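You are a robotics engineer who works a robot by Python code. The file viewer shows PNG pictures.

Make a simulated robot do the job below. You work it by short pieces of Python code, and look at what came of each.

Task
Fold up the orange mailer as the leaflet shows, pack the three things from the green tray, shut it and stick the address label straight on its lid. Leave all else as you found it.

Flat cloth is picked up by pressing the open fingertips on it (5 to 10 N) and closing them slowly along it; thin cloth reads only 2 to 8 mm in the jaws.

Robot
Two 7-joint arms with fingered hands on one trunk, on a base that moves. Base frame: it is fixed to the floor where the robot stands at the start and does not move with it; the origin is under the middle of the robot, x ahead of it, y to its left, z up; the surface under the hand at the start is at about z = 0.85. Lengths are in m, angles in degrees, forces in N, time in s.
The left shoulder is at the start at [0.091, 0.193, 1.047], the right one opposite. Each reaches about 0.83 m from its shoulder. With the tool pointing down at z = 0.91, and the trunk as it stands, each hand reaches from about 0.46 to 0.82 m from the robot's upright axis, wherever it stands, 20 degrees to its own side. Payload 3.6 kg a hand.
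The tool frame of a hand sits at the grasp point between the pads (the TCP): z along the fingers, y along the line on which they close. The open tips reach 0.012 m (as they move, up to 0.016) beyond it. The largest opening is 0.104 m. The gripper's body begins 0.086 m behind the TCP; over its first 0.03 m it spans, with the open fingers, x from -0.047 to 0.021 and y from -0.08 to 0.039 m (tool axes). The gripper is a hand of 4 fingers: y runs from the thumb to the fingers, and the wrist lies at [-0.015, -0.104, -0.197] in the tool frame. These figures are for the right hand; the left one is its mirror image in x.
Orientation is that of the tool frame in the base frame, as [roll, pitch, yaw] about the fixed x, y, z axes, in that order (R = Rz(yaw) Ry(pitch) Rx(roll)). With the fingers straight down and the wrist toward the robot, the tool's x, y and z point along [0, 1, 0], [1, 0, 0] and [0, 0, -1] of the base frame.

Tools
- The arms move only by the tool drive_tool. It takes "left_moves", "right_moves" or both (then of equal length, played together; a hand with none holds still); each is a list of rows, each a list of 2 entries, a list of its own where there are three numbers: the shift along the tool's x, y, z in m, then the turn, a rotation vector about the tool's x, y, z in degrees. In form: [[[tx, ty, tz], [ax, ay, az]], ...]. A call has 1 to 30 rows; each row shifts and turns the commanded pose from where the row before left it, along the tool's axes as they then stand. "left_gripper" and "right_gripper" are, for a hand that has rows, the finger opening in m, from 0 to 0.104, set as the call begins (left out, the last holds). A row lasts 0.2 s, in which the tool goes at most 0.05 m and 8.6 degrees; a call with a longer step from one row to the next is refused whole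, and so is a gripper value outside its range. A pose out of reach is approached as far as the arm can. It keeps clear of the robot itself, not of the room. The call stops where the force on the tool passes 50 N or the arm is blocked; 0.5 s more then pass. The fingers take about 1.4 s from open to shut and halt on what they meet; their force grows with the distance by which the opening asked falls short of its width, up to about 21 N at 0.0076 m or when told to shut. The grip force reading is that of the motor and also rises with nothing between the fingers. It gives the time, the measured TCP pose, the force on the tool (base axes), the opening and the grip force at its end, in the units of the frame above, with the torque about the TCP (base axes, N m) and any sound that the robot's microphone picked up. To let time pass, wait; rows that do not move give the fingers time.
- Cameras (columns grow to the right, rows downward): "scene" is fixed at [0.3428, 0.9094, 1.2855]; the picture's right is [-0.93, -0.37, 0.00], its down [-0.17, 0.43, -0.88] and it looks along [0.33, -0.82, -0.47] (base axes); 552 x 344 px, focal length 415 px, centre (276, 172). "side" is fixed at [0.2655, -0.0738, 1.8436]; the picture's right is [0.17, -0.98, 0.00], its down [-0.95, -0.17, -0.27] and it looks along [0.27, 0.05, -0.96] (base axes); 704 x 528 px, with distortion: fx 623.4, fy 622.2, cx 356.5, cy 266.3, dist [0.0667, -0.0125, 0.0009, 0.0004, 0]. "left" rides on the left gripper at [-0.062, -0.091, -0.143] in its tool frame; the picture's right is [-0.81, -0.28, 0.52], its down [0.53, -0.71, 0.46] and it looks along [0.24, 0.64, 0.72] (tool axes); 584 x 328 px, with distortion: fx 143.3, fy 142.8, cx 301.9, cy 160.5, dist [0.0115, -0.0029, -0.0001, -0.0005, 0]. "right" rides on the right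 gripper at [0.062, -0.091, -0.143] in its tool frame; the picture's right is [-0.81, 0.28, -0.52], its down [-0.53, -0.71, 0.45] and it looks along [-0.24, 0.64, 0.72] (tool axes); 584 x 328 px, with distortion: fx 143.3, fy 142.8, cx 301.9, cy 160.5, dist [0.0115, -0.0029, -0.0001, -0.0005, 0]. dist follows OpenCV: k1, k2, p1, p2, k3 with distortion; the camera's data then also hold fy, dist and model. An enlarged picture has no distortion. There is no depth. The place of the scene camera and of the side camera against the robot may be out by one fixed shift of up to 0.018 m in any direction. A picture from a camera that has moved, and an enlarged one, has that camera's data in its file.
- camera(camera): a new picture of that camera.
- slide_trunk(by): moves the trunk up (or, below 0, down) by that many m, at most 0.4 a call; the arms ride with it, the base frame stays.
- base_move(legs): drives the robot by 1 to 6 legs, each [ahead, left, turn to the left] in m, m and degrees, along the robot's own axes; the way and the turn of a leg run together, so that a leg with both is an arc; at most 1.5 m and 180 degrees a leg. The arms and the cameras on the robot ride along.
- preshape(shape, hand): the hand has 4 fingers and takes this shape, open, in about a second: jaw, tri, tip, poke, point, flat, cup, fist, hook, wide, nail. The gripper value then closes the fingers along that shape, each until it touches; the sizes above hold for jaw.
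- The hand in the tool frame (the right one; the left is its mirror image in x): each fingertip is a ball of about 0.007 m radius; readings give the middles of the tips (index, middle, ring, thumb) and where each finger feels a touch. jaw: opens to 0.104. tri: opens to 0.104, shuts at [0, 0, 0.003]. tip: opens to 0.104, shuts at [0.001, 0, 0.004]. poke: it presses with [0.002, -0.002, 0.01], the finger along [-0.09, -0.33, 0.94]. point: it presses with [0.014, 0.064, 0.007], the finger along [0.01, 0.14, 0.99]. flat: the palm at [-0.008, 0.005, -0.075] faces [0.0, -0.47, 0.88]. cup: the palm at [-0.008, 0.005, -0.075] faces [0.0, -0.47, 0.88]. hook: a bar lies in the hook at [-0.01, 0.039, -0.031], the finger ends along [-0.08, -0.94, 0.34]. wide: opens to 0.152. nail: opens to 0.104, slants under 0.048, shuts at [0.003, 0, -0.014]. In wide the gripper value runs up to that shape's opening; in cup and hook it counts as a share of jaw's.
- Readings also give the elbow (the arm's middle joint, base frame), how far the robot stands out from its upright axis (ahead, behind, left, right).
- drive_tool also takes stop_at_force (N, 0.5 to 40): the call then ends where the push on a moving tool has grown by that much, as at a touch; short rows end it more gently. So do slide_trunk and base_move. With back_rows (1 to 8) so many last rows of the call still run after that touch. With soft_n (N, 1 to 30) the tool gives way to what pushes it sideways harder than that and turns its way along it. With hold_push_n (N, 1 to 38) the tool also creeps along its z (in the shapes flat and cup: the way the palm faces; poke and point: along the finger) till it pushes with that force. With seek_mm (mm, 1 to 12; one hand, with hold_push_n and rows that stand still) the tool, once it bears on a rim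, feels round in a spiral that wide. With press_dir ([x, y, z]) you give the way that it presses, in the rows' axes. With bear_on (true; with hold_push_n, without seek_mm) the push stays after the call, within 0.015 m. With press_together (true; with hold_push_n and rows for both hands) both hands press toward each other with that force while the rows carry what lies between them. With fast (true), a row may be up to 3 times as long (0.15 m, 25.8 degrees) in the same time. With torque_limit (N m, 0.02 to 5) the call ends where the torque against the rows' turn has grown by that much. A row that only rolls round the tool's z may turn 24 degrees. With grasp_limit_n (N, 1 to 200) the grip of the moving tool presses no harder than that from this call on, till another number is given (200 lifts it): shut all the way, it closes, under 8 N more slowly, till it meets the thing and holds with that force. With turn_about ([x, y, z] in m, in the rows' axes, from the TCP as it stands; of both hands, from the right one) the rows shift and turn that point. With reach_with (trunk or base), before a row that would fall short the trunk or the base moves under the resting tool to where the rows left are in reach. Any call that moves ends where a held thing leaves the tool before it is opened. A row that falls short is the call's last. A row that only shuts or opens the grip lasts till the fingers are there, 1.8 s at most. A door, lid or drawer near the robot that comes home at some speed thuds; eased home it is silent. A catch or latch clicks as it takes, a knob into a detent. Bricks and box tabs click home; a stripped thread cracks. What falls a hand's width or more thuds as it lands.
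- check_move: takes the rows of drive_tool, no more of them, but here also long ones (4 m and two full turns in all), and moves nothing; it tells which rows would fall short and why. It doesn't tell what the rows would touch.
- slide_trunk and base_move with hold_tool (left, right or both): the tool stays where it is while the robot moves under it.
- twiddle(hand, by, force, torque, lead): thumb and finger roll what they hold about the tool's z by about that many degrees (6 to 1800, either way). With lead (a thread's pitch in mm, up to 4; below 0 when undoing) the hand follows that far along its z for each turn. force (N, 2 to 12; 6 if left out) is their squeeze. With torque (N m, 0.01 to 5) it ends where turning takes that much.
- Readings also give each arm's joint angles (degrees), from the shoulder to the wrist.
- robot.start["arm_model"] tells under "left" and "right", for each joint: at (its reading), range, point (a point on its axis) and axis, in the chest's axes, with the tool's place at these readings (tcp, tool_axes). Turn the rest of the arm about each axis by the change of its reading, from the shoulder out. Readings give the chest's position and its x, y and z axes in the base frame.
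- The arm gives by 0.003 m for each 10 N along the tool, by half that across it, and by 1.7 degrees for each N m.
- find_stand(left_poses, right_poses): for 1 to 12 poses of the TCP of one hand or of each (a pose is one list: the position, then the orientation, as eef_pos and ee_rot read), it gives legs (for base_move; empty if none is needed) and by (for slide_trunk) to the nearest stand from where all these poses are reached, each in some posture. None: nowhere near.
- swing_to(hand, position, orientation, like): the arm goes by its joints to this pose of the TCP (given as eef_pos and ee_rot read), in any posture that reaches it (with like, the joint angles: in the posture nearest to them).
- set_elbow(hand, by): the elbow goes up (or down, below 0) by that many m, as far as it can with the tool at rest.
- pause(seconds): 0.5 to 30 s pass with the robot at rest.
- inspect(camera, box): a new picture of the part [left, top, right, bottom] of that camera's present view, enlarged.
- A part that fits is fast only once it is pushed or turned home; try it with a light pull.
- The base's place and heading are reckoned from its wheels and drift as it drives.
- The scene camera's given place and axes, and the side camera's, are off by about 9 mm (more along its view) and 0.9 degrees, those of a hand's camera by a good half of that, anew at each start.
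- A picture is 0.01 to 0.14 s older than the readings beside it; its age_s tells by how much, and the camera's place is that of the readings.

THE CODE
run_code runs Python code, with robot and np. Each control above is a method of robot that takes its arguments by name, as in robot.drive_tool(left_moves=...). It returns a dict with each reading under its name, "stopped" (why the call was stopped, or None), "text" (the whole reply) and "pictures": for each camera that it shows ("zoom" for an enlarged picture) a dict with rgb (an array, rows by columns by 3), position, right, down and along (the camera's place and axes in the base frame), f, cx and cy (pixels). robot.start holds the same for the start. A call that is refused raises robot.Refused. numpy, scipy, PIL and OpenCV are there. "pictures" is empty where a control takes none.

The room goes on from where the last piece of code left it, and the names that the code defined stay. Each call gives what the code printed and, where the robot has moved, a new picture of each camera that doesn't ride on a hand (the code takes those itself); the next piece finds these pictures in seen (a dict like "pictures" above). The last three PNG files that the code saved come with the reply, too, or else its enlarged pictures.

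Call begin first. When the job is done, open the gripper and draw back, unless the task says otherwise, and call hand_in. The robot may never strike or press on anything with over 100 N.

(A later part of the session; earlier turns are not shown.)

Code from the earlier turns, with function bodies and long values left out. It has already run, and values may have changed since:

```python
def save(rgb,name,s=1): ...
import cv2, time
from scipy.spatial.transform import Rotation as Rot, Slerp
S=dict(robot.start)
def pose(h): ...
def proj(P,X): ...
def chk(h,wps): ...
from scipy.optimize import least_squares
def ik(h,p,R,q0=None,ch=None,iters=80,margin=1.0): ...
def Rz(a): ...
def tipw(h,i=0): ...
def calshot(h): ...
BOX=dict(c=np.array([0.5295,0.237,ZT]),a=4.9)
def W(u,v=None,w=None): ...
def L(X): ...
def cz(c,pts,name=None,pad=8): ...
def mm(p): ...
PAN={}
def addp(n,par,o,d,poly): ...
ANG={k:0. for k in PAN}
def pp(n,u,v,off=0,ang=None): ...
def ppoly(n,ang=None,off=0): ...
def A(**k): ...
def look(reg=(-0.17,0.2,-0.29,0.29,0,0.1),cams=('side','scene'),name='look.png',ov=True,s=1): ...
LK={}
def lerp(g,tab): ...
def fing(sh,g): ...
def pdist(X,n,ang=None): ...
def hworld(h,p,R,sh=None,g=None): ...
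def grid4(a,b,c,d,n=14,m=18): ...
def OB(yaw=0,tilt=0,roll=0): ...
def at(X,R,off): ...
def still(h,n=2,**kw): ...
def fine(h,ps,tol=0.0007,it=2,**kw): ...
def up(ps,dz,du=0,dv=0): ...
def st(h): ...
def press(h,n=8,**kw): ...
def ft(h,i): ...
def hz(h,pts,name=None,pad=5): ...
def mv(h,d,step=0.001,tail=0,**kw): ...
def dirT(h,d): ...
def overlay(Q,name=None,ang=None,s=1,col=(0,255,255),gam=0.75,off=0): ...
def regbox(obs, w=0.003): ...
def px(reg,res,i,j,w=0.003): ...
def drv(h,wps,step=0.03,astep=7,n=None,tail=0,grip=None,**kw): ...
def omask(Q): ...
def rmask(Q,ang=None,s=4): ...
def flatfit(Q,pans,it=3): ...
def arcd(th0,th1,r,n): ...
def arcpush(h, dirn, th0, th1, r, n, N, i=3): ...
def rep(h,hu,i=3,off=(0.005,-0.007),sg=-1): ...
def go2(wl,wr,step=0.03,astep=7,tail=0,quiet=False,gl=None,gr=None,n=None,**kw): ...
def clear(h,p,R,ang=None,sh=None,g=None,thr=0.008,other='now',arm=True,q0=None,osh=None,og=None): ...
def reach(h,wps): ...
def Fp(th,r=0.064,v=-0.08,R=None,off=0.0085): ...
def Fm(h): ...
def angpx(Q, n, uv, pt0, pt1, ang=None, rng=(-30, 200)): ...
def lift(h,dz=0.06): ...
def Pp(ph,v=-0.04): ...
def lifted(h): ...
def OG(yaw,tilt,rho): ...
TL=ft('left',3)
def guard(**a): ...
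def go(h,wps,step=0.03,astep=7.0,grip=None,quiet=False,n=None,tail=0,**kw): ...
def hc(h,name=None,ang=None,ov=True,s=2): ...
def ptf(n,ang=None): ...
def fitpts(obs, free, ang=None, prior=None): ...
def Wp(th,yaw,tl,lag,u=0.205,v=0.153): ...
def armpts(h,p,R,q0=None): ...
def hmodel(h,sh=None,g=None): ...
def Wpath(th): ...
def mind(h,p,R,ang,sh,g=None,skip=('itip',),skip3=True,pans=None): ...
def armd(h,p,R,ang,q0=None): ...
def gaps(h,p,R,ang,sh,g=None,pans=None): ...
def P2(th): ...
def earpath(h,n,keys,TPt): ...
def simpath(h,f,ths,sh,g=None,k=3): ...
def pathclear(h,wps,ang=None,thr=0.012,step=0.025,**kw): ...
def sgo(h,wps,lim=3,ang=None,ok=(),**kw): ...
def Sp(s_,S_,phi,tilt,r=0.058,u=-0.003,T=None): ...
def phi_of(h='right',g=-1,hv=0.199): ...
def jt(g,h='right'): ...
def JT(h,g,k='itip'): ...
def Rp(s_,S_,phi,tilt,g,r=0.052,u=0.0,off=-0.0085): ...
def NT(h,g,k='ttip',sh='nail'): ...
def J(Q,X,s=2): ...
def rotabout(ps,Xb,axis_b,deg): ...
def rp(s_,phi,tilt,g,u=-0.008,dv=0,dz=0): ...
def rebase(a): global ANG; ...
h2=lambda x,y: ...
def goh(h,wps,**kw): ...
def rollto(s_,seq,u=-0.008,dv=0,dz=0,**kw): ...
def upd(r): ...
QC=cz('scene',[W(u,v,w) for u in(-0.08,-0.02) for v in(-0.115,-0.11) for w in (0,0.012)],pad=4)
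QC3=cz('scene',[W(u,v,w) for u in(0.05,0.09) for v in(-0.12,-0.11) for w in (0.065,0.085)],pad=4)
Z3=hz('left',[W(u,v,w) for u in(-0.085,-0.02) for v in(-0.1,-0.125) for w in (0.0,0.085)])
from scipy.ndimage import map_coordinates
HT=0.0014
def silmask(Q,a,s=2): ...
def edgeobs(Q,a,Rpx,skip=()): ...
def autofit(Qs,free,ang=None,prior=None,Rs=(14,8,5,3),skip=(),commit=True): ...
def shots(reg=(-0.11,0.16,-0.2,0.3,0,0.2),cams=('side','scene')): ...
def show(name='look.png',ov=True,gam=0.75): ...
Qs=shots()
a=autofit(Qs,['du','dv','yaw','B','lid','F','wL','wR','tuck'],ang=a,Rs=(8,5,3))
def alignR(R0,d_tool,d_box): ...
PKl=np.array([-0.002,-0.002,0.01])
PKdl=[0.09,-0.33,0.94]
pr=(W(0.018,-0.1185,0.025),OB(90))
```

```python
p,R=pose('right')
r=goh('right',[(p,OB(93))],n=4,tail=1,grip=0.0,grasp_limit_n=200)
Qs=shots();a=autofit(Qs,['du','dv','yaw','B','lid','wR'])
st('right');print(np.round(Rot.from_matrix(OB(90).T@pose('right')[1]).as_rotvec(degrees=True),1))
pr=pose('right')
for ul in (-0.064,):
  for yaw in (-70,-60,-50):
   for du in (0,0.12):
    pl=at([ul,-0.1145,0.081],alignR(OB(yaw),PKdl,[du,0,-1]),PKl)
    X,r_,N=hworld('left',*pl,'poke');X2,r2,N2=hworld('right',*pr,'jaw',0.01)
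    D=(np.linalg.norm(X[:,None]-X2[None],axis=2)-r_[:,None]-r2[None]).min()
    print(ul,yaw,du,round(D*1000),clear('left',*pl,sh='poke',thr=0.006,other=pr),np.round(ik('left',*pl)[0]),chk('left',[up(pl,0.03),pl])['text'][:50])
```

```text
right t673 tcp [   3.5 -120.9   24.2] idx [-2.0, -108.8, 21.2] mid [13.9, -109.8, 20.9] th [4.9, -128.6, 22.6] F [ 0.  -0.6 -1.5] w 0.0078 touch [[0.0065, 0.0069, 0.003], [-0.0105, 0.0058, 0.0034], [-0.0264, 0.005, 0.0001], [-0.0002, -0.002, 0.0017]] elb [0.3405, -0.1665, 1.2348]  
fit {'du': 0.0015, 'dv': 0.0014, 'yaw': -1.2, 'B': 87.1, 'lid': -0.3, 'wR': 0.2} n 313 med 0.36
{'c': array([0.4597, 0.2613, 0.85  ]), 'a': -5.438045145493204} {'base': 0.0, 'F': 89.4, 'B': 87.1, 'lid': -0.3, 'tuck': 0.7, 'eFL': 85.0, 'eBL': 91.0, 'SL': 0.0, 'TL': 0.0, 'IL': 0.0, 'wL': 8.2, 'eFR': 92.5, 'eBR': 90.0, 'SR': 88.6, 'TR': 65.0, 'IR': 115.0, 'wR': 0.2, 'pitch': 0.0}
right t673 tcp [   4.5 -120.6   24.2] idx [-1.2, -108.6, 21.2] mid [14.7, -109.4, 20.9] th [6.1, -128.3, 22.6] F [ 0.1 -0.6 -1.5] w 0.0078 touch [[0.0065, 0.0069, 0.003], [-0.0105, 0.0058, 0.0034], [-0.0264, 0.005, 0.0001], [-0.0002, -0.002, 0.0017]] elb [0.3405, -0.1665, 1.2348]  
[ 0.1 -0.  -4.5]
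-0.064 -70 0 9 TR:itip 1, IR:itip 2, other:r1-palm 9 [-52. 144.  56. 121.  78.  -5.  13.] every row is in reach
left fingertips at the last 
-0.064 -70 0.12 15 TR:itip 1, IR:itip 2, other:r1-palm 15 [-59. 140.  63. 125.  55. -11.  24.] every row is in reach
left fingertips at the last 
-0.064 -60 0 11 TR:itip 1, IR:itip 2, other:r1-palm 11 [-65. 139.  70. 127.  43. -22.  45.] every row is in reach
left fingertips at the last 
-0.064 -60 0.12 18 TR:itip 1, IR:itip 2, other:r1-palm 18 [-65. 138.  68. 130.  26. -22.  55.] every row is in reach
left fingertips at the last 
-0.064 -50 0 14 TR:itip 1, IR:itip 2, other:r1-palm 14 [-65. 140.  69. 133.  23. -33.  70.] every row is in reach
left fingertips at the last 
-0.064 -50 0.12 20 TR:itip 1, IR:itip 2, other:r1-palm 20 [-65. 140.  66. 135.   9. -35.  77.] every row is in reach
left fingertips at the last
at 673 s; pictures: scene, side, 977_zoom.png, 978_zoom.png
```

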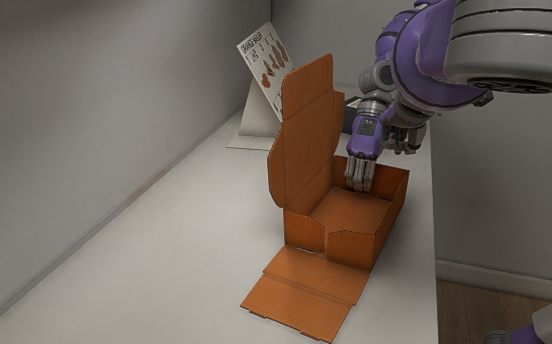

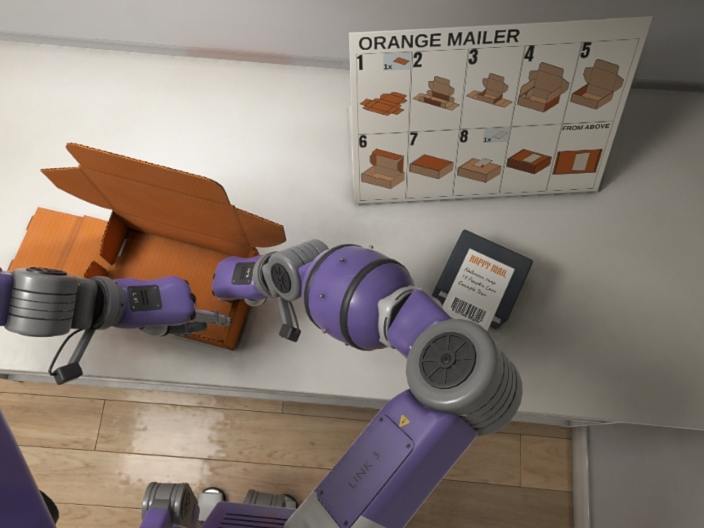

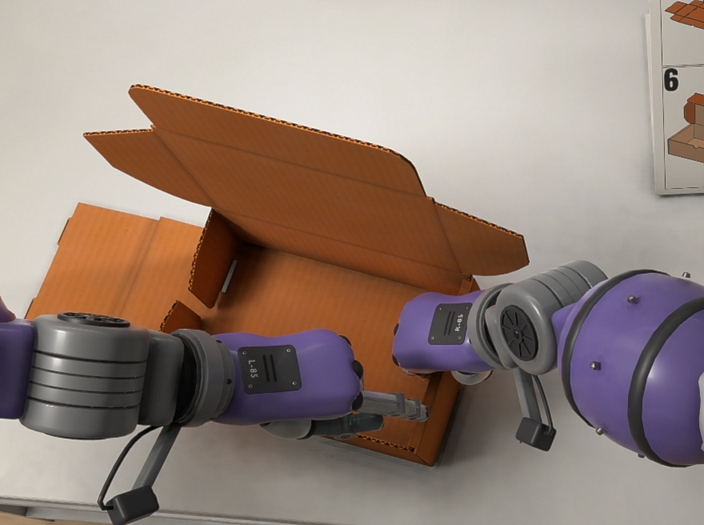

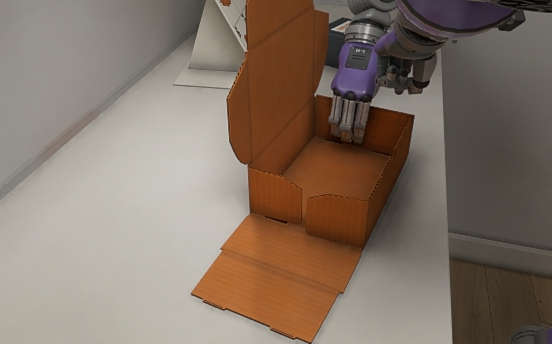

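```python
press('right',8)
go('left',[up(pose('left'),0.02,dv=0.02)])
upd(robot.preshape(shape='poke',hand='left'));print(S['left_fingertips'])
Rk=alignR(OB(-62),PKdl,[0.08,0,-1]);TK=np.array(S['left_fingertips'][0])
pl=at([-0.063,-0.1148,0.088],Rk,TK)
sgo('left',[up(pl,0.035,dv=0.02),up(pl,0.010)],lim=2)
fine('left',up(pl,0.005));st('left');st('right')
r=mv('left',[0,0,-0.012],step=0.001,stop_at_force=4)
Z2=hz('right',[W(u,v,w) for u in(-0.09,-0.03) for v in(-0.10,-0.135) for w in (0.06,0.11)]);overlay(Z2,'c.png',s=2,col=None,gam=0.6)
```

```text
right t674 tcp [   6.  -122.1   22.8] idx [0.5, -111.6, 20.0] mid [16.1, -110.8, 19.6] th [7.5, -129.8, 21.2] F [ 0.7 -0.6  5.6] w 0.0078 touch [[0.0048, 0.007, 0.0032], [-0.0107, 0.0062, 0.0026], [-0.0273, 0.0049, -0.0004], [-0.0016, -0.0024, 0.0031]] elb [0.3389, -0.1653, 1.2321]  
left t674 tcp [-69.2 -43.1 131.3] idx [-50.8, -103.9, 131.2] mid [-63.8, -32.2, 189.2] th [-69.6, -79.2, 158.0] F [-0.   0.2 -0.7] w 0.0 touch None elb [0.2766, 0.5856, 1.2751]  
[[-0.0022, 0.0072, 0.0049], [0.0086, -0.0036, -0.042], [0.0243, -0.0073, -0.051], [-0.01, 0.0006, -0.039]]
path left {'TR:itip': 12.0, 'IR:itip': 12.0, 'other:r1-palm': 24.0}
left t678 tcp [ -65.1 -109.    99.9] idx [-66.7, -111.1, 97.4] mid [-65.7, -87.3, 142.1] th [-77.2, -95.1, 137.2] F [-0.2  0.8  0.5] w 0.0 touch None elb [0.2862, 0.5945, 1.1775]  
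left t679 tcp [ -63.7 -105.2   94.6] idx [-65.4, -107.4, 92.1] mid [-64.0, -83.5, 136.7] th [-75.6, -91.2, 131.9] F [ 0.1 -0.9 -0.2] w 0.0 touch None elb [0.2831, 0.596, 1.1838]  
right t679 tcp [   6.2 -122.    22.5] idx [-0.7, -111.4, 19.4] mid [16.3, -110.7, 19.3] th [7.7, -129.7, 20.9] F [-1.3 -0.5  7.6] w 0.0074 touch [[0.0054, 0.0075, 0.0031], [-0.0105, 0.0063, 0.0032], [-0.0272, 0.0043, -0.0011], [-0.0008, -0.0038, 0.0013]] elb [0.3436, -0.1676, 1.2344]  
left t681 tcp [ -62.8 -105.1   87.7] idx [-64.9, -106.6, 84.6] mid [-63.1, -83.4, 129.8] th [-74.7, -91.1, 125.0] F [0.2 0.5 0. ] w 0.0 touch None elb [0.2877, 0.5919, 1.1853] stopped in row 11 (left hand): the force on the tool changed by as much as was asked; the
at 681 s; pictures: scene, side, c.png
```

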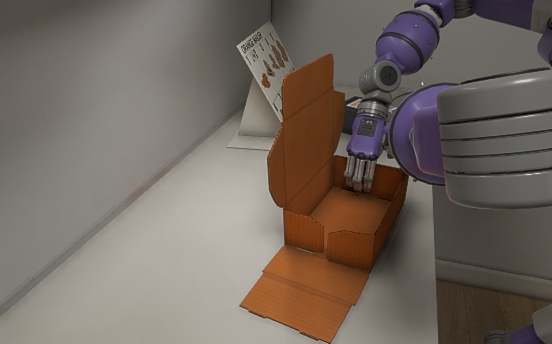

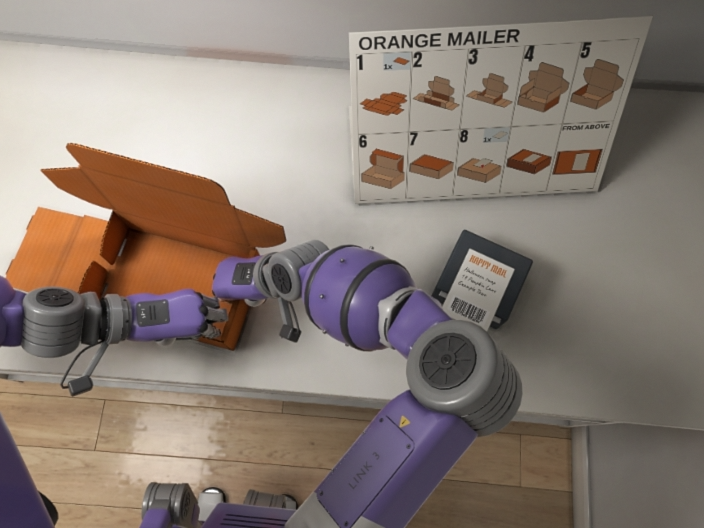

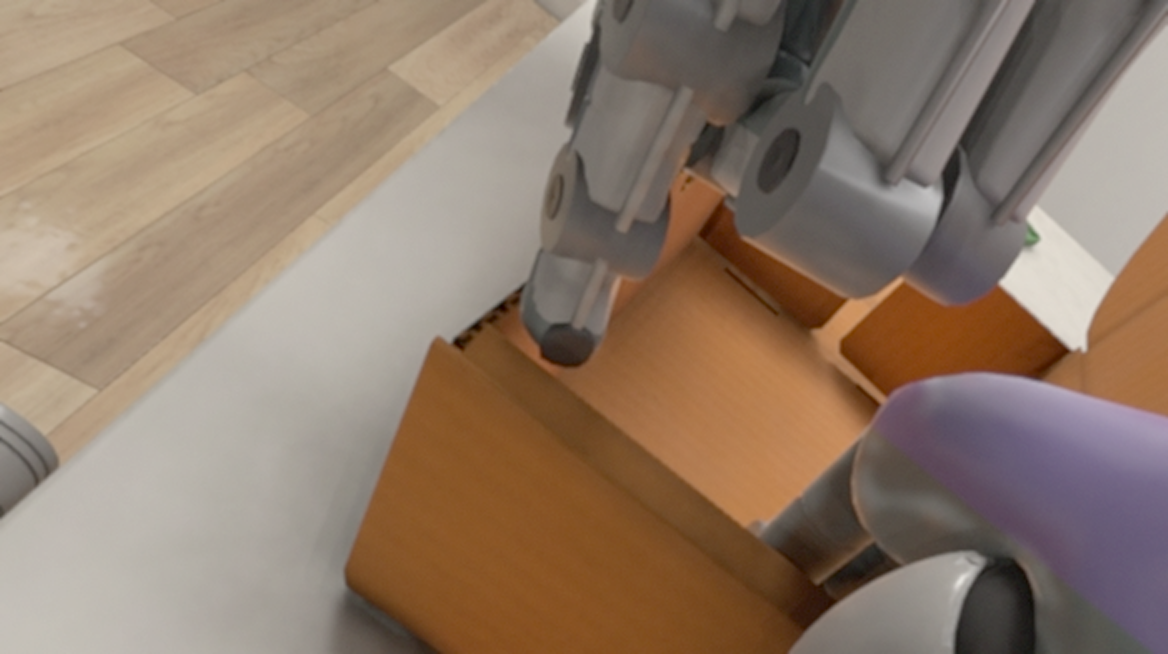

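```python
r=mv('left',[0,0,0.009],step=0.003,tail=1)
Qs=shots();a=autofit(Qs,['du','dv','yaw','B','lid']);st('right')
TK=np.array(S['left_fingertips'][0]);print(TK)
Rk=alignR(OB(-62),PKdl,[0.08,0,-1])
pl=at([-0.063,-0.1150,0.088],Rk,TK)
fine('left',up(pl,0.005),it=3);st('left')
r=mv('left',[0,0,-0.012],step=0.001,stop_at_force=4)
Z2=hz('right',[W(u,v,w) for u in(-0.09,-0.03) for v in(-0.10,-0.135) for w in (0.06,0.11)]);overlay(Z2,'c.png',s=2,col=None,gam=0.6)
```

```text
left t682 tcp [ -64.6 -105.1   95.8] idx [-66.5, -108.7, 93.3] mid [-64.9, -83.4, 137.9] th [-76.5, -91.0, 133.1] F [-0.4 -0.   0. ] w 0.0 touch None elb [0.2878, 0.593, 1.1932]  
fit {'du': 0.0002, 'dv': 0.0002, 'yaw': -0.1, 'B': 87.2, 'lid': -0.3} n 302 med 0.43
{'c': array([0.4599, 0.2614, 0.85  ]), 'a': -5.561837802514204} {'base': 0.0, 'F': 89.4, 'B': 87.2, 'lid': -0.3, 'tuck': 0.7, 'eFL': 85.0, 'eBL': 91.0, 'SL': 0.0, 'TL': 0.0, 'IL': 0.0, 'wL': 8.2, 'eFR': 92.5, 'eBR': 90.0, 'SR': 88.6, 'TR': 65.0, 'IR': 115.0, 'wR': 0.2, 'pitch': 0.0}
right t682 tcp [   6.2 -122.2   22.6] idx [-0.5, -109.8, 18.4] mid [16.3, -110.9, 19.4] th [6.6, -129.0, 19.5] F [-1.3  0.4  9.2] w 0.0066 touch [[0.0063, 0.007, 0.0032], [-0.0102, 0.0064, 0.0038], [-0.0273, 0.0055, -0.0012], [-0.0013, -0.0024, 0.0038]] elb [0.3436, -0.1676, 1.2344]  
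[-0.0032  0.0013  0.0033]
left t684 tcp [ -61.1 -112.8   95.6] idx [-62.9, -116.4, 93.1] mid [-61.6, -91.0, 137.7] th [-73.1, -98.8, 132.9] F [ 0.  -0.5 -1.7] w 0.0 touch None elb [0.2873, 0.5879, 1.1856]  
left t687 tcp [ -61.9 -111.1   89.9] idx [-62.7, -113.9, 88.0] mid [-62.4, -89.3, 132.0] th [-74.0, -97.1, 127.2] F [-0.6  0.5  1.9] w 0.0 touch [[-0.0031, -0.0001, 0.0087], None, None, None] elb [0.2921, 0.5855, 1.184] stopped in row 10 (left hand): the force on the tool changed by as much as was asked; the
at 687 s; pictures: scene, side, c.png
```

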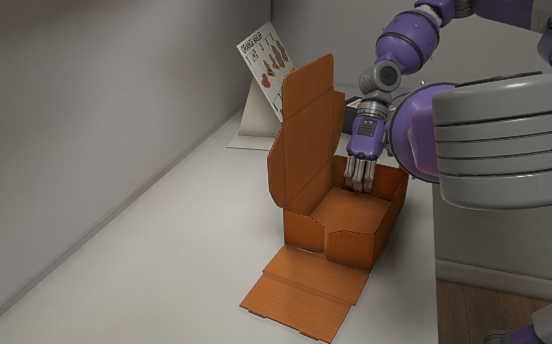

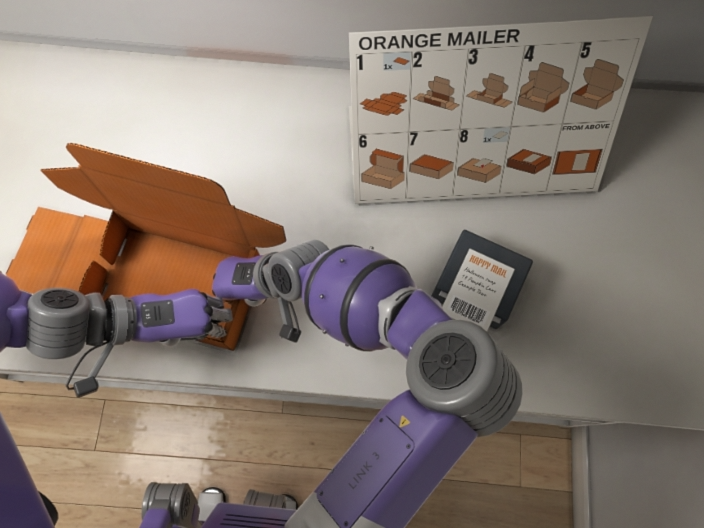

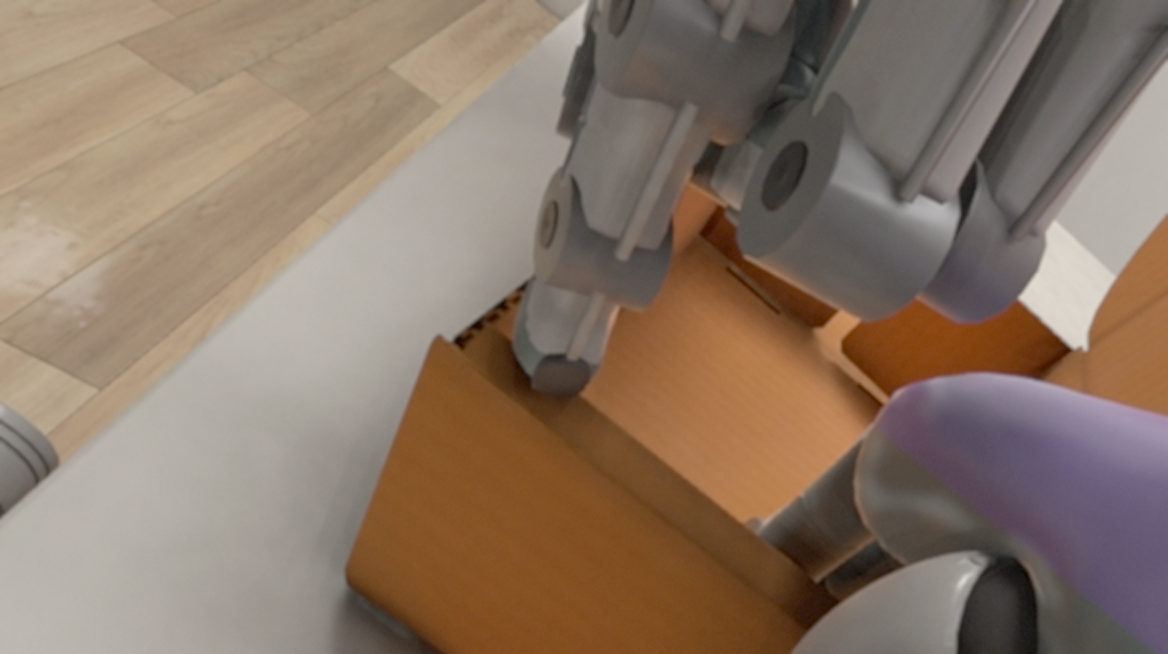

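```python
for N in (12,20,28,35):
    r=still('left',4,hold_push_n=N,press_dir=dirT('left',[0,0,-1]));st('left')
    X=L(tipw('left',0))
    if 'click' in r['text'] or S['left_touch'] is None or abs(X[1]+0.115)>0.004: break
st('right')
Z2=hz('right',[W(u,v,w) for u in(-0.09,-0.03) for v in(-0.10,-0.135) for w in (0.06,0.11)]);overlay(Z2,'c.png',s=2,col=None,gam=0.6)
QC=cz('scene',[W(u,v,w) for u in(-0.08,0.08) for v in(-0.115,-0.11) for w in (0,0.08)],pad=4);overlay(QC,'a.png',s=2,col=None,gam=0.6)
```

```text
left t688 tcp [ -62.8 -112.5   88.1] idx [-63.6, -115.3, 86.2] mid [-63.4, -90.4, 130.1] th [-75.0, -98.2, 125.2] F [ 0.2  0.4 13.3] w 0.0 touch [[0.0009, 0.0021, 0.0095], None, None, None] elb [0.2891, 0.5893, 1.1786]  
left t689 tcp [ -63.8 -112.8   87. ] idx [-64.5, -115.6, 85.1] mid [-64.8, -90.8, 129.0] th [-76.3, -98.5, 124.0] F [-1.4  1.5 20.7] w 0.0 touch [[0.0015, 0.0017, 0.0091], None, None, None] elb [0.2946, 0.5878, 1.1745]  
  >>> heard click, click
  >> heard: click, click
left t690 tcp [ -61.9 -113.    85.9] idx [-62.7, -115.8, 84.0] mid [-63.2, -90.7, 127.8] th [-74.7, -98.5, 122.7] F [-1.3  1.6 29.1] w 0.0 touch [[0.0021, 0.0031, 0.0095], None, None, None] elb [0.2903, 0.5894, 1.1759]  
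right t690 tcp [   5.8 -120.8   21.5] idx [-2.1, -109.9, 17.4] mid [15.6, -108.2, 17.6] th [6.3, -127.5, 18.4] F [ 1.8 -2.7  7.9] w 0.0058 touch [[0.0069, 0.0068, 0.0042], [-0.0111, 0.0062, 0.0043], [-0.0269, 0.0054, -0.0011], [-0.0003, -0.0034, 0.0032]] elb [0.3394, -0.1661, 1.2333]
at 690 s; pictures: scene, side, c.png, a.png
```

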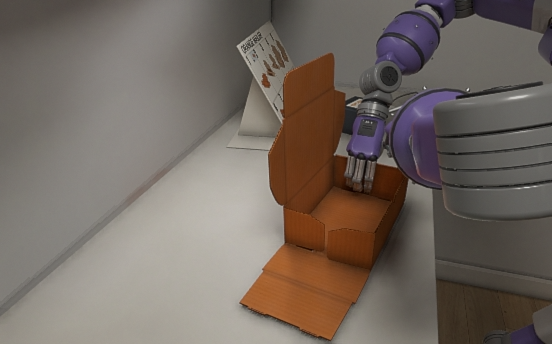

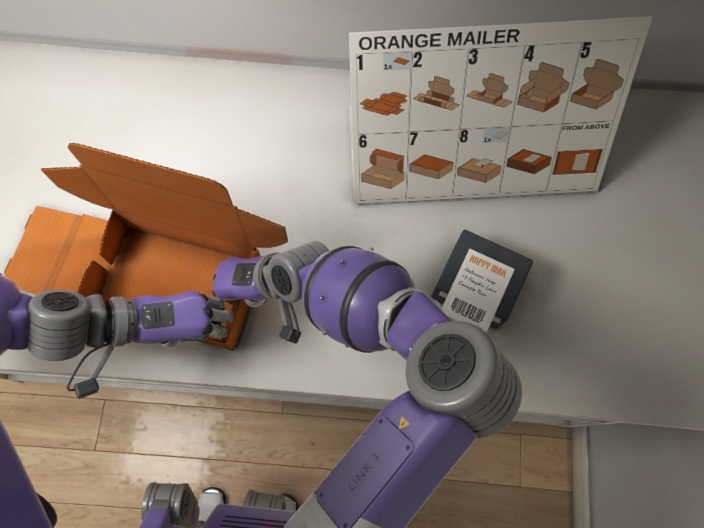

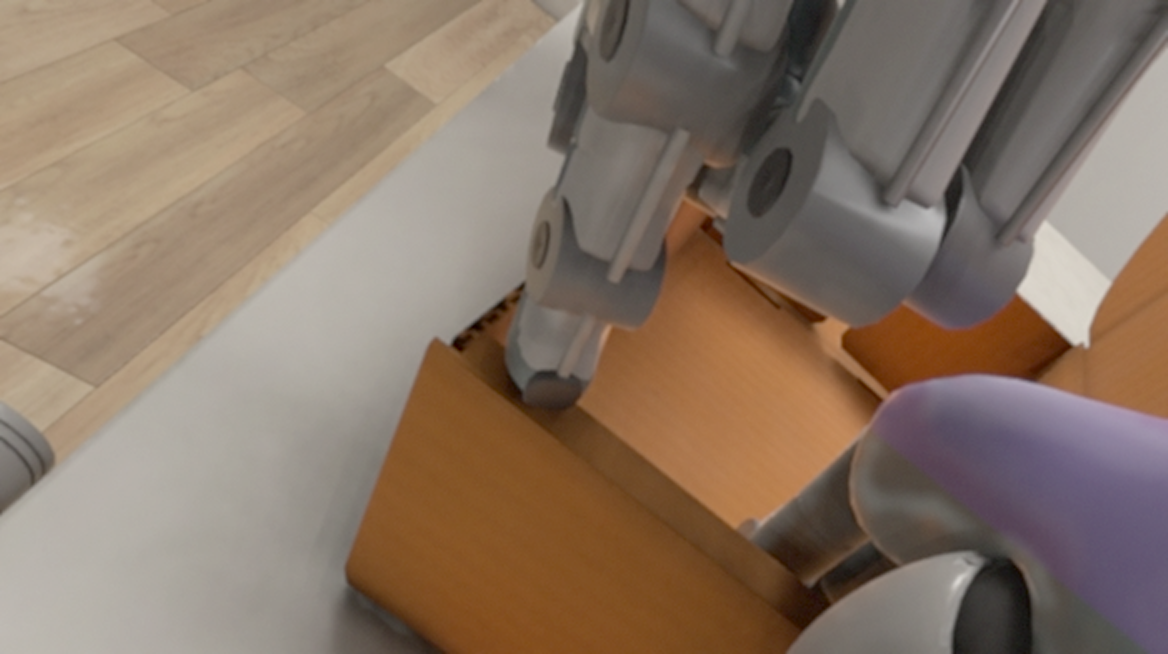

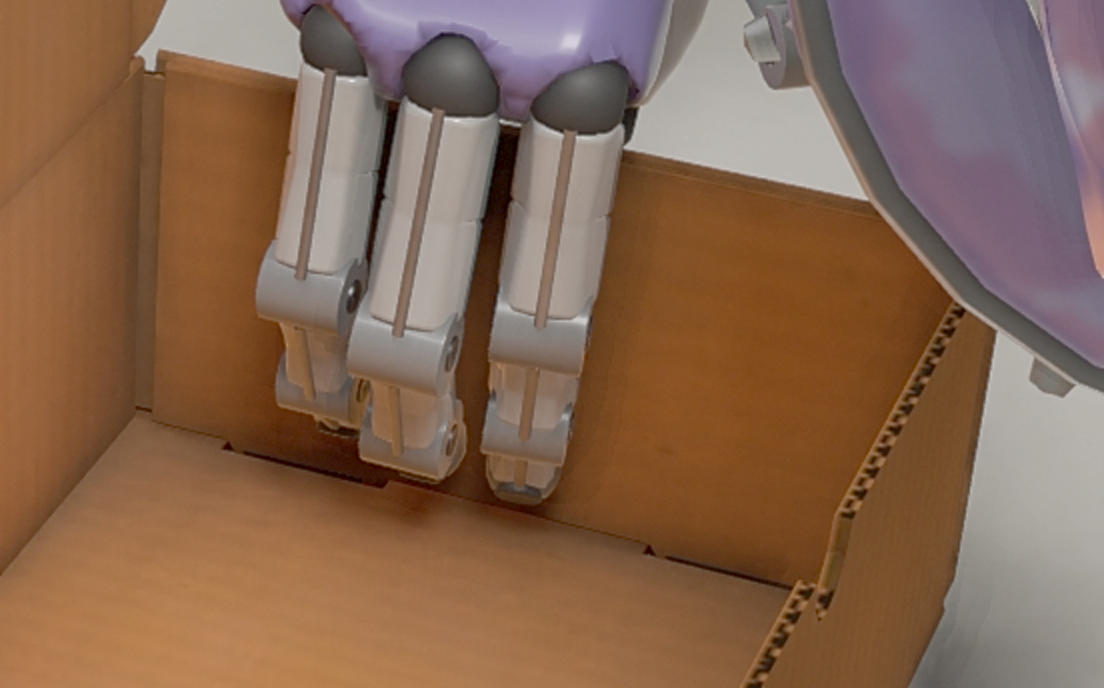

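```python
still('left',4,hold_push_n=8,press_dir=dirT('left',[0,0,-1]));st('left')
still('right',4,right_gripper=0.03);st('right')
lift('left',0.04)
go('left',[up(pose('left'),0.04,dv=0.06)])
lift('right',0.10)
ANG.update(SR=90,TR=90,IR=90)
Qs=shots();a=autofit(Qs,['du','dv','yaw','B','lid','F','wL','wR']);show()
QC=cz('scene',[W(u,v,w) for u in(-0.08,0.08) for v in(-0.115,-0.11) for w in (0,0.08)],pad=4);overlay(QC,'a.png',s=2,col=None,gam=0.6)
```

```text
left t691 tcp [ -61.  -112.9   87. ] idx [-62.7, -115.0, 83.6] mid [-61.9, -91.1, 129.1] th [-73.4, -98.8, 124.1] F [-0.3 -0.1  7.1] w 0.0 touch [[-0.0007, -0.0005, 0.008], None, None, None] elb [0.2908, 0.5863, 1.1784]  
right t694 tcp [   5.1 -121.7   18.4] idx [-2.7, -100.1, 14.7] mid [14.5, -99.0, 14.7] th [6.6, -143.7, 15.4] F [ 0.2 -0.4 -1.2] w 0.0296 touch None elb [0.3421, -0.1674, 1.2319]  
left t694 tcp [ -63.1 -114.   123.2] idx [-64.8, -116.9, 120.2] mid [-63.6, -92.4, 165.4] th [-75.2, -100.1, 160.5] F [-0.3 -0.4  0.5] w 0.0 touch None elb [0.2911, 0.5871, 1.2161]  
left t696 tcp [-61.5 -50.9 161.9] idx [-62.5, -54.2, 159.7] mid [-62.0, -29.1, 204.0] th [-73.6, -36.9, 199.1] F [-0.2  0.1  0.5] w 0.0 touch None elb [0.2429, 0.606, 1.3014]  
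right t697 tcp [   5.4 -122.6  117.2] idx [-2.4, -101.0, 113.5] mid [14.7, -99.9, 113.5] th [6.9, -144.6, 114.2] F [-0.2  0.3 -0.2] w 0.0296 touch None elb [0.3183, -0.1844, 1.283]  
fit {'du': 0.0003, 'dv': -0.0025, 'yaw': 0.6, 'B': 87.0, 'lid': -0.0, 'F': 89.4, 'wL': 8.3, 'wR': 0.5} n 304 med 0.36
{'c': array([0.46  , 0.2597, 0.85  ]), 'a': -4.922927720381698} {'base': 0.0, 'F': 89.4, 'B': 87.0, 'lid': -0.0, 'tuck': 0.7, 'eFL': 85.0, 'eBL': 91.0, 'SL': 0.0, 'TL': 0.0, 'IL': 0.0, 'wL': 8.3, 'eFR': 92.5, 'eBR': 90.0, 'SR': 90.0, 'TR': 90.0, 'IR': 90.0, 'wR': 0.5, 'pitch': 0.0}
at 697 s; pictures: scene, side, look.png, a.png
```

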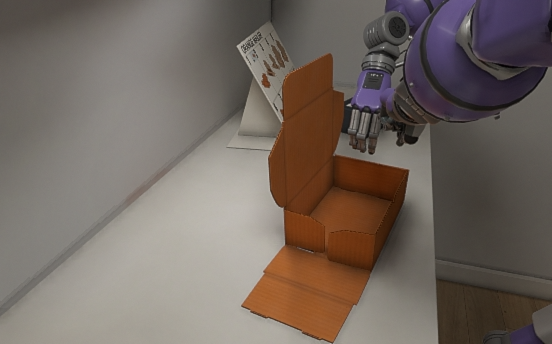

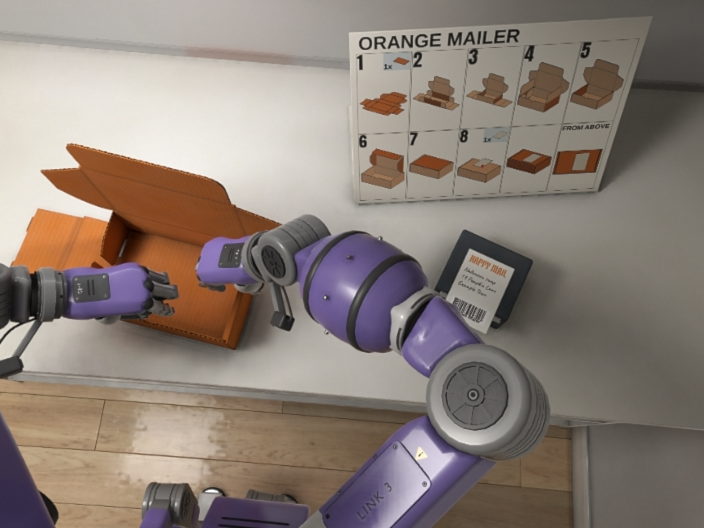

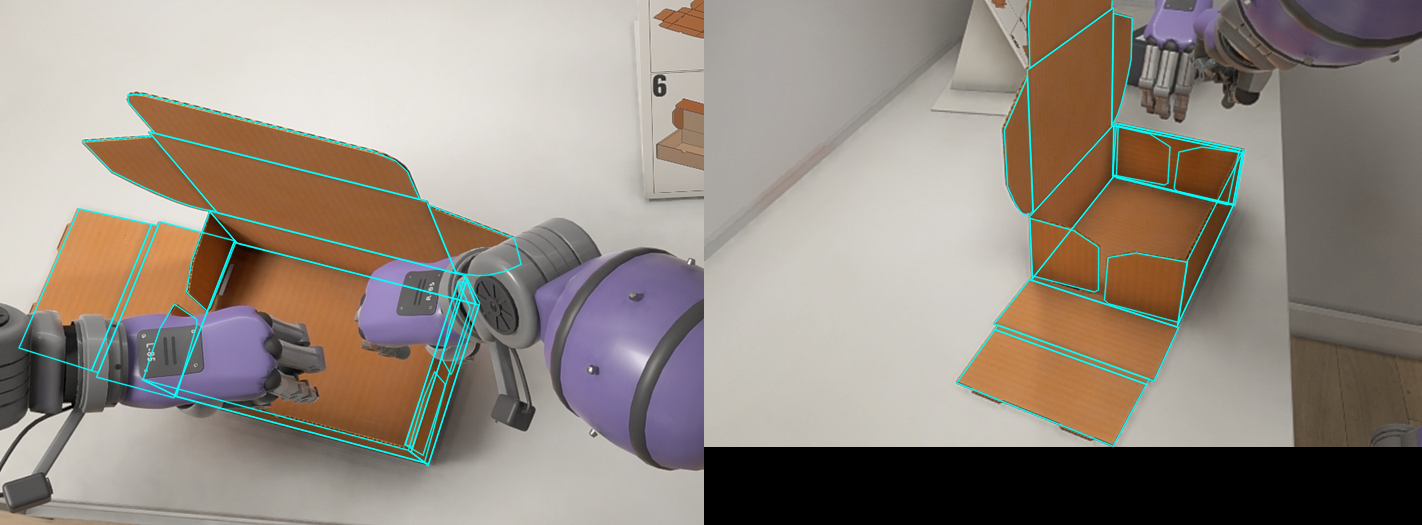

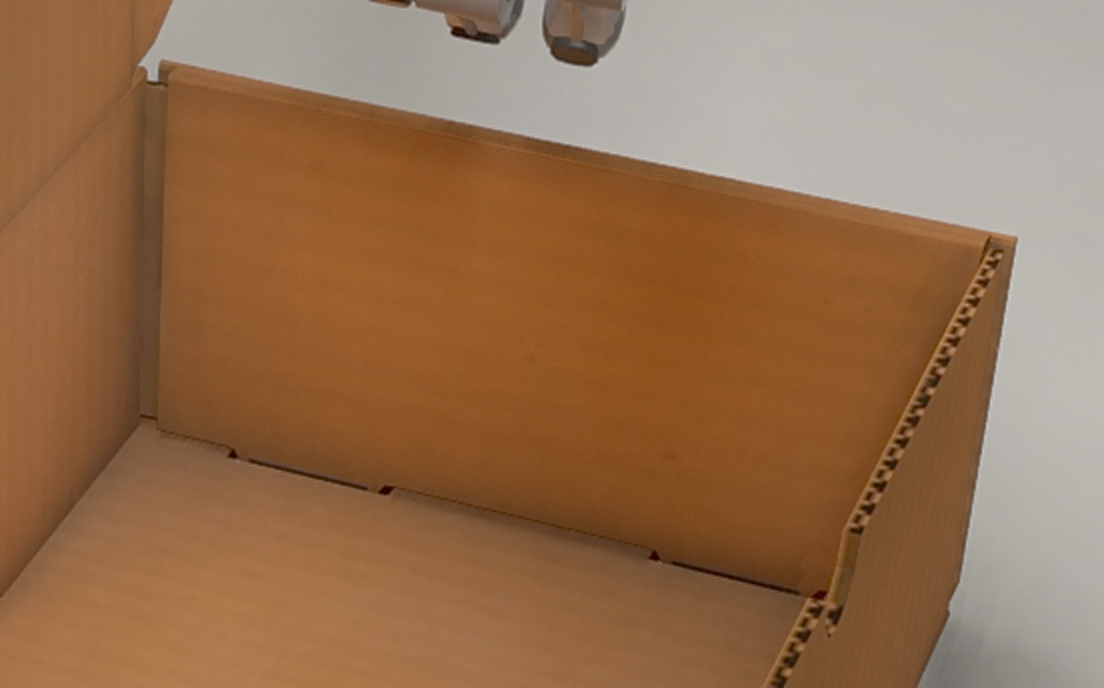

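```python
go('left',[(W(-0.03,0.14,0.19),OB(-90,6))])
upd(robot.preshape(shape='nail',hand='left'));still('left',2,left_gripper=0.045);print(S['left_fingertips'],TL)
Rh=OB(87)
sgo('right',[(W(-0.010,-0.052,0.115),Rh),(W(-0.010,-0.052,0.022),Rh)],grip=0.02,lim=2)
fine('right',(W(-0.010,-0.052,0.020),Rh))
r=mv('right',[0,0,-0.009],step=0.002,stop_at_force=3)
press('right',24)
Qs=shots();a=autofit(Qs,['du','dv','yaw','B','lid','F','wL','wR']);show()
```

```text
left t699 tcp [-31.5 140.1 192.2] idx [-33.9, 138.3, 189.4] mid [-23.2, 147.9, 238.2] th [-36.9, 147.5, 232.8] F [-0.1 -0.   0.9] w 0.0 touch None elb [0.2132, 0.5903, 1.3537]  
[[-0.0008, 0.0295, -0.0134], [0.0083, -0.003, -0.0466], [0.0252, -0.0071, -0.0549], [-0.0011, -0.0307, -0.0146]] [-0.0009 -0.0318 -0.0146]
path right {'base:itip': 8.0, 'IR:t1': 11.0, 'table:itip': 11.0}
right t704 tcp [ -9.6 -50.6  22.8] idx [-14.4, -33.4, 18.9] mid [1.8, -34.6, 18.2] th [-10.4, -68.2, 20.2] F [-0.9 -0.2  0. ] w 0.0194 touch None elb [0.3636, -0.1295, 1.2118]  
right t706 tcp [-10.7 -51.7  16.4] idx [-15.5, -34.5, 12.5] mid [0.7, -35.7, 12.0] th [-11.5, -69.3, 13.7] F [0.5 0.  0.6] w 0.0192 touch None elb [0.3653, -0.1304, 1.2146] stopped in row 4 (right hand): the force on the tool changed by as much as was asked; the  
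right t708 tcp [-10.7 -49.8  14.9] idx [-15.3, -32.5, 11.0] mid [0.8, -33.8, 10.5] th [-12.6, -68.2, 11.9] F [-0.7 -3.5 24.2] w 0.0202 touch [[0.0103, 0.0172, 0.012], [-0.007, 0.015, 0.0118], None, [0.0029, -0.0221, 0.0119]] elb [0.3678, -0.1266, 1.2148]  
fit {'du': -0.0001, 'dv': -0.0001, 'yaw': 0.0, 'B': 87.0, 'lid': -0.1, 'F': 89.5, 'wL': 8.1, 'wR': 0.5} n 348 med 0.35
{'c': array([0.4599, 0.2596, 0.85  ]), 'a': -4.910748149271679} {'base': 0.0, 'F': 89.5, 'B': 87.0, 'lid': -0.1, 'tuck': 0.7, 'eFL': 85.0, 'eBL': 91.0, 'SL': 0.0, 'TL': 0.0, 'IL': 0.0, 'wL': 8.1, 'eFR': 92.5, 'eBR': 90.0, 'SR': 90.0, 'TR': 90.0, 'IR': 90.0, 'wR': 0.5, 'pitch': 0.0}
at 708 s; pictures: scene, side, look.png
```

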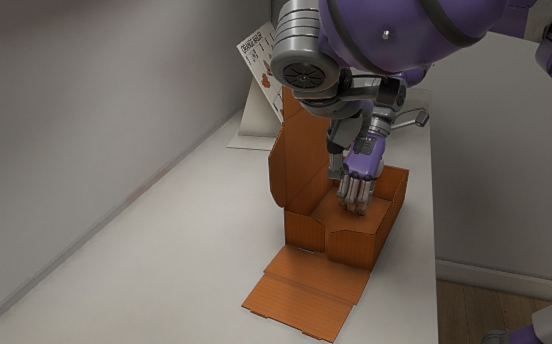

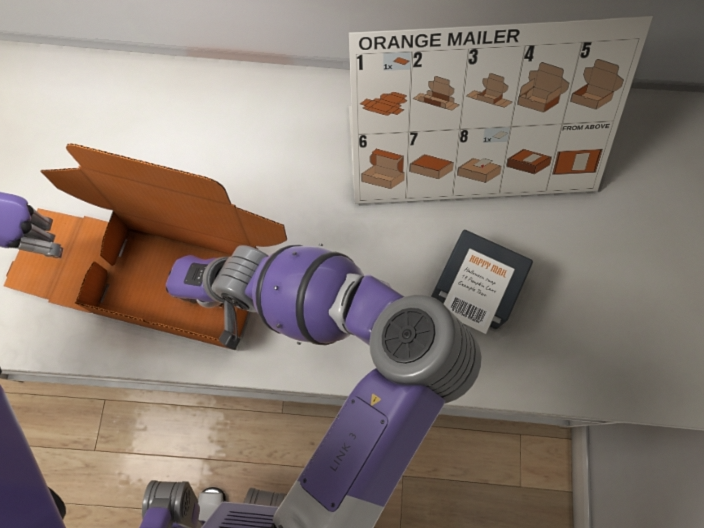

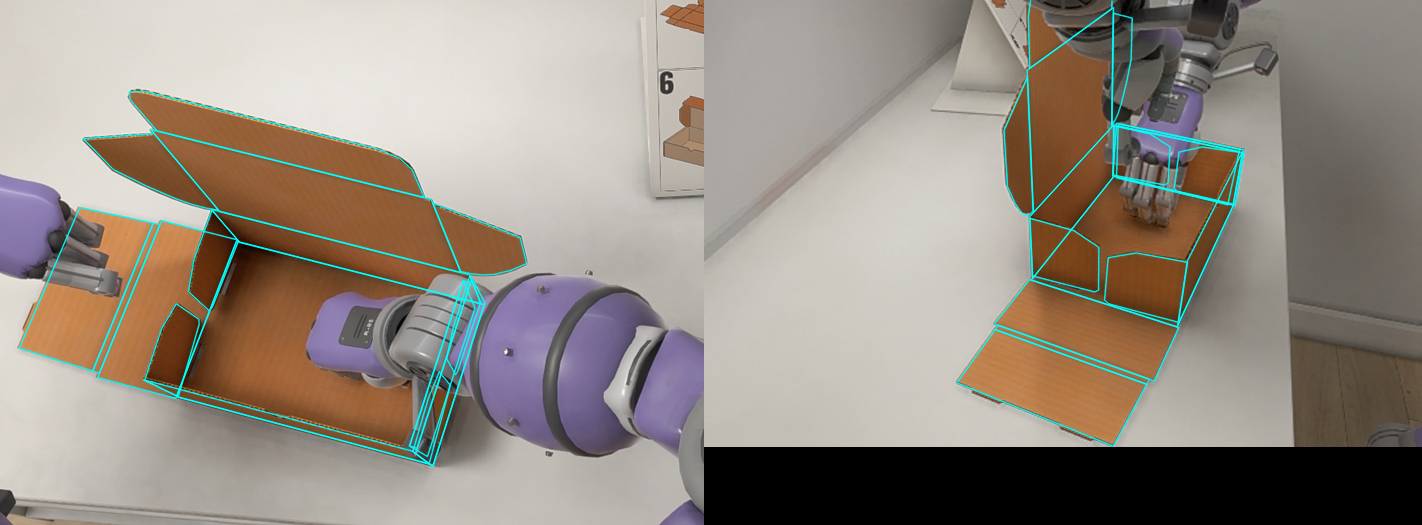

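```python
TL=np.array(S['left_fingertips'][3]);R_=OB(-90,6)
sgo('left',[at([-0.006,0.291,0.10],R_,TL),at([-0.006,0.291,0.014],R_,TL)],lim=3)
fine('left',at([-0.006,0.290,0.012],R_,TL))
r=mv('left',[0,0,-0.010],step=0.001,stop_at_force=2.5)
r=mv('left',[0,-0.014,0],step=0.001,stop_at_force=5)
Z=hz('left',[W(u,v,w) for u in(-0.08,0.08) for v in(0.19,0.295) for w in (0,0.03)],'z.png')
```

```text
path left {'IL:itip': 10.0, 'table:ttip': 8.0}
left t710 tcp [ -4.1 258.7   2.5] idx [-4.9, 230.8, 19.0] mid [4.3, 266.7, 48.5] th [-5.1, 290.8, 13.7] F [0.1 0.7 0.1] w 0.0451 touch None elb [0.275, 0.6019, 1.2073]  
left t714 tcp [ -4.3 258.8  -4.2] idx [-5.2, 230.9, 12.1] mid [3.7, 266.5, 41.9] th [-5.4, 290.9, 7.2] F [-0.7 -0.4  0.7] w 0.0447 touch [None, None, None, [0.0027, -0.0315, -0.0059]] elb [0.2759, 0.6054, 1.2071] stopped in row 7 (left hand): the force on the tool changed by as much as was asked; the c 
left t717 tcp [ -2.6 248.5  -4.3] idx [-3.4, 220.4, 11.9] mid [5.6, 256.0, 41.8] th [-3.7, 280.4, 7.2] F [-0.6  3.   3.2] w 0.044 touch [None, None, None, [0.0019, -0.03, -0.0071]] elb [0.2768, 0.6037, 1.2119] stopped in row 14 (left hand): the force on the tool changed by as much as was asked; the
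at 717 s; pictures: scene, side, z.png
```

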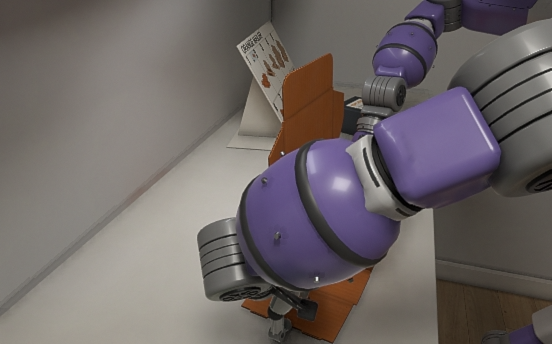

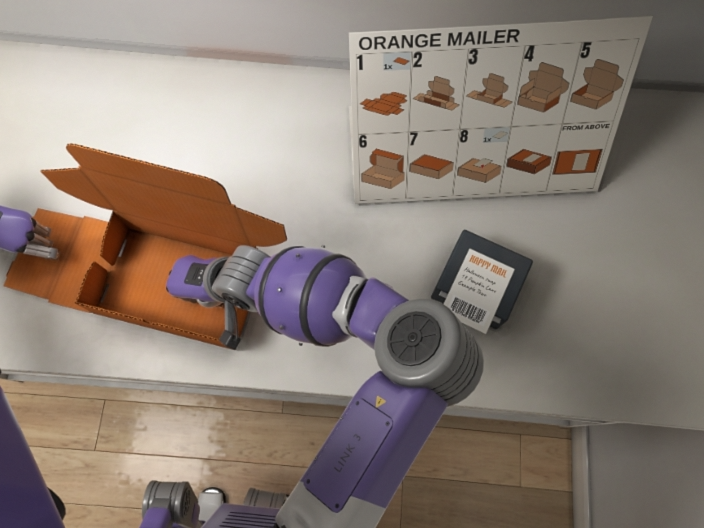

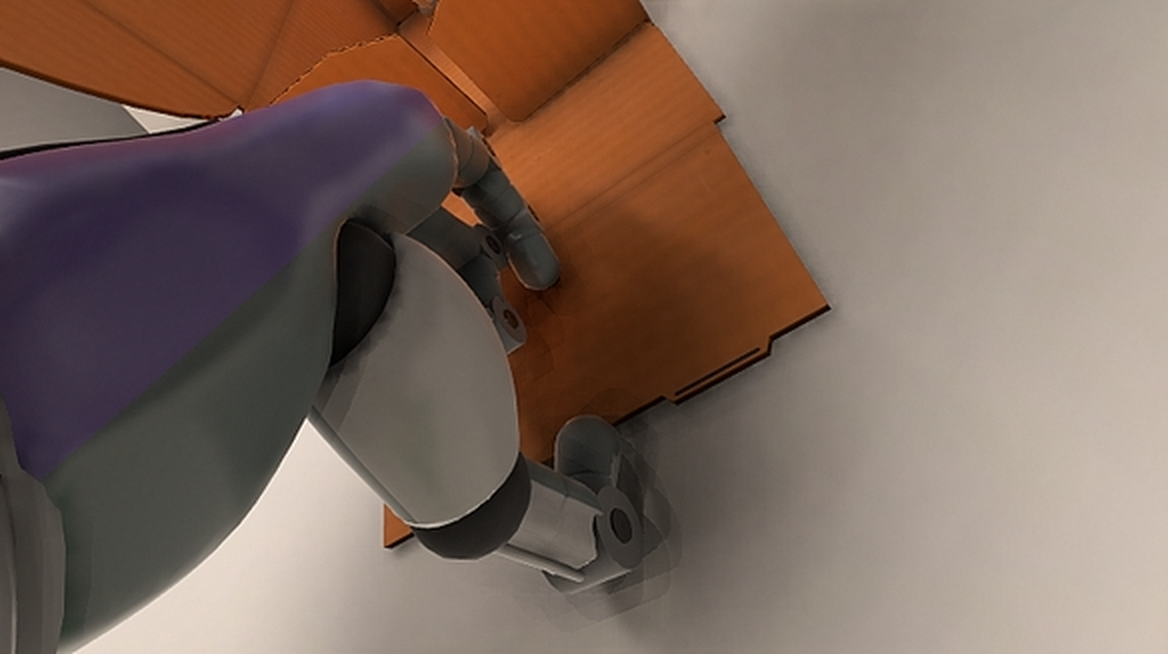

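```python
def touch(h,i): return S[h+'_touch'] is not None and S[h+'_touch'][i] is not None
still('left',3,hold_push_n=7,press_dir=dirT('left',[0,-1,0]));st('left')
th=0
for th1,N in ((12,7),(27,8),(42,8),(50,9)):
    r=arcpush('left',(0,1),th,th1,0.080,4 if th1<45 else 2,N);ph=phi_of('left',1);print(ph);th=th1
    if not touch('left',3) or r['stopped']: break
Z=hz('left',[W(u,v,w) for u in(-0.08,0.08) for v in(0.19,0.295) for w in (0,0.06)],'z.png')
```

```text
left t718 tcp [ -2.2 248.1  -4.4] idx [-3.0, 220.0, 11.8] mid [5.8, 255.6, 41.7] th [-3.0, 281.1, 7.6] F [1.7 7.4 3.8] w 0.0453 touch [None, None, None, [0.0017, -0.0278, -0.0065]] elb [0.2789, 0.6014, 1.2118]  
left t720 tcp [ -3.7 247.1  10.2] idx [-4.5, 219.0, 26.4] mid [4.4, 254.5, 56.3] th [-4.5, 279.3, 21.0] F [1.4 6.4 0.6] w 0.0456 touch [None, None, None, [0.0022, -0.0259, -0.0059]] elb [0.2733, 0.6052, 1.2225]  
(np.float64(9.990320876103764), np.float64(0.08157240521361622))
left t721 tcp [ -1.8 241.6  32.3] idx [-2.6, 213.6, 48.6] mid [6.2, 249.2, 78.4] th [-3.1, 272.5, 43.9] F [0.1 7.7 2.5] w 0.0446 touch [None, None, None, [0.0023, -0.0244, -0.0073]] elb [0.2674, 0.6069, 1.238]  
(np.float64(26.773045063708285), np.float64(0.08232080145931486))
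left t722 tcp [ -3.  228.8  49.2] idx [-3.8, 200.8, 65.4] mid [5.0, 236.4, 95.3] th [-4.6, 260.2, 61.9] F [1.4 7.5 3.5] w 0.0446 touch [None, None, None, [0.0015, -0.025, -0.0069]] elb [0.2661, 0.6082, 1.2531]  
(np.float64(41.97882234615961), np.float64(0.08236464754282805))
left t723 tcp [ -2.7 220.9  57.5] idx [-3.5, 192.9, 73.8] mid [5.3, 228.6, 103.6] th [-4.1, 253.7, 70.2] F [0.3 6.7 6. ] w 0.0443 touch [None, None, None, [0.0021, -0.0256, -0.0062]] elb [0.2645, 0.6043, 1.2587]  
(np.float64(49.2365353071051), np.float64(0.08371435173301284))
at 723 s; pictures: scene, side, z.png
```

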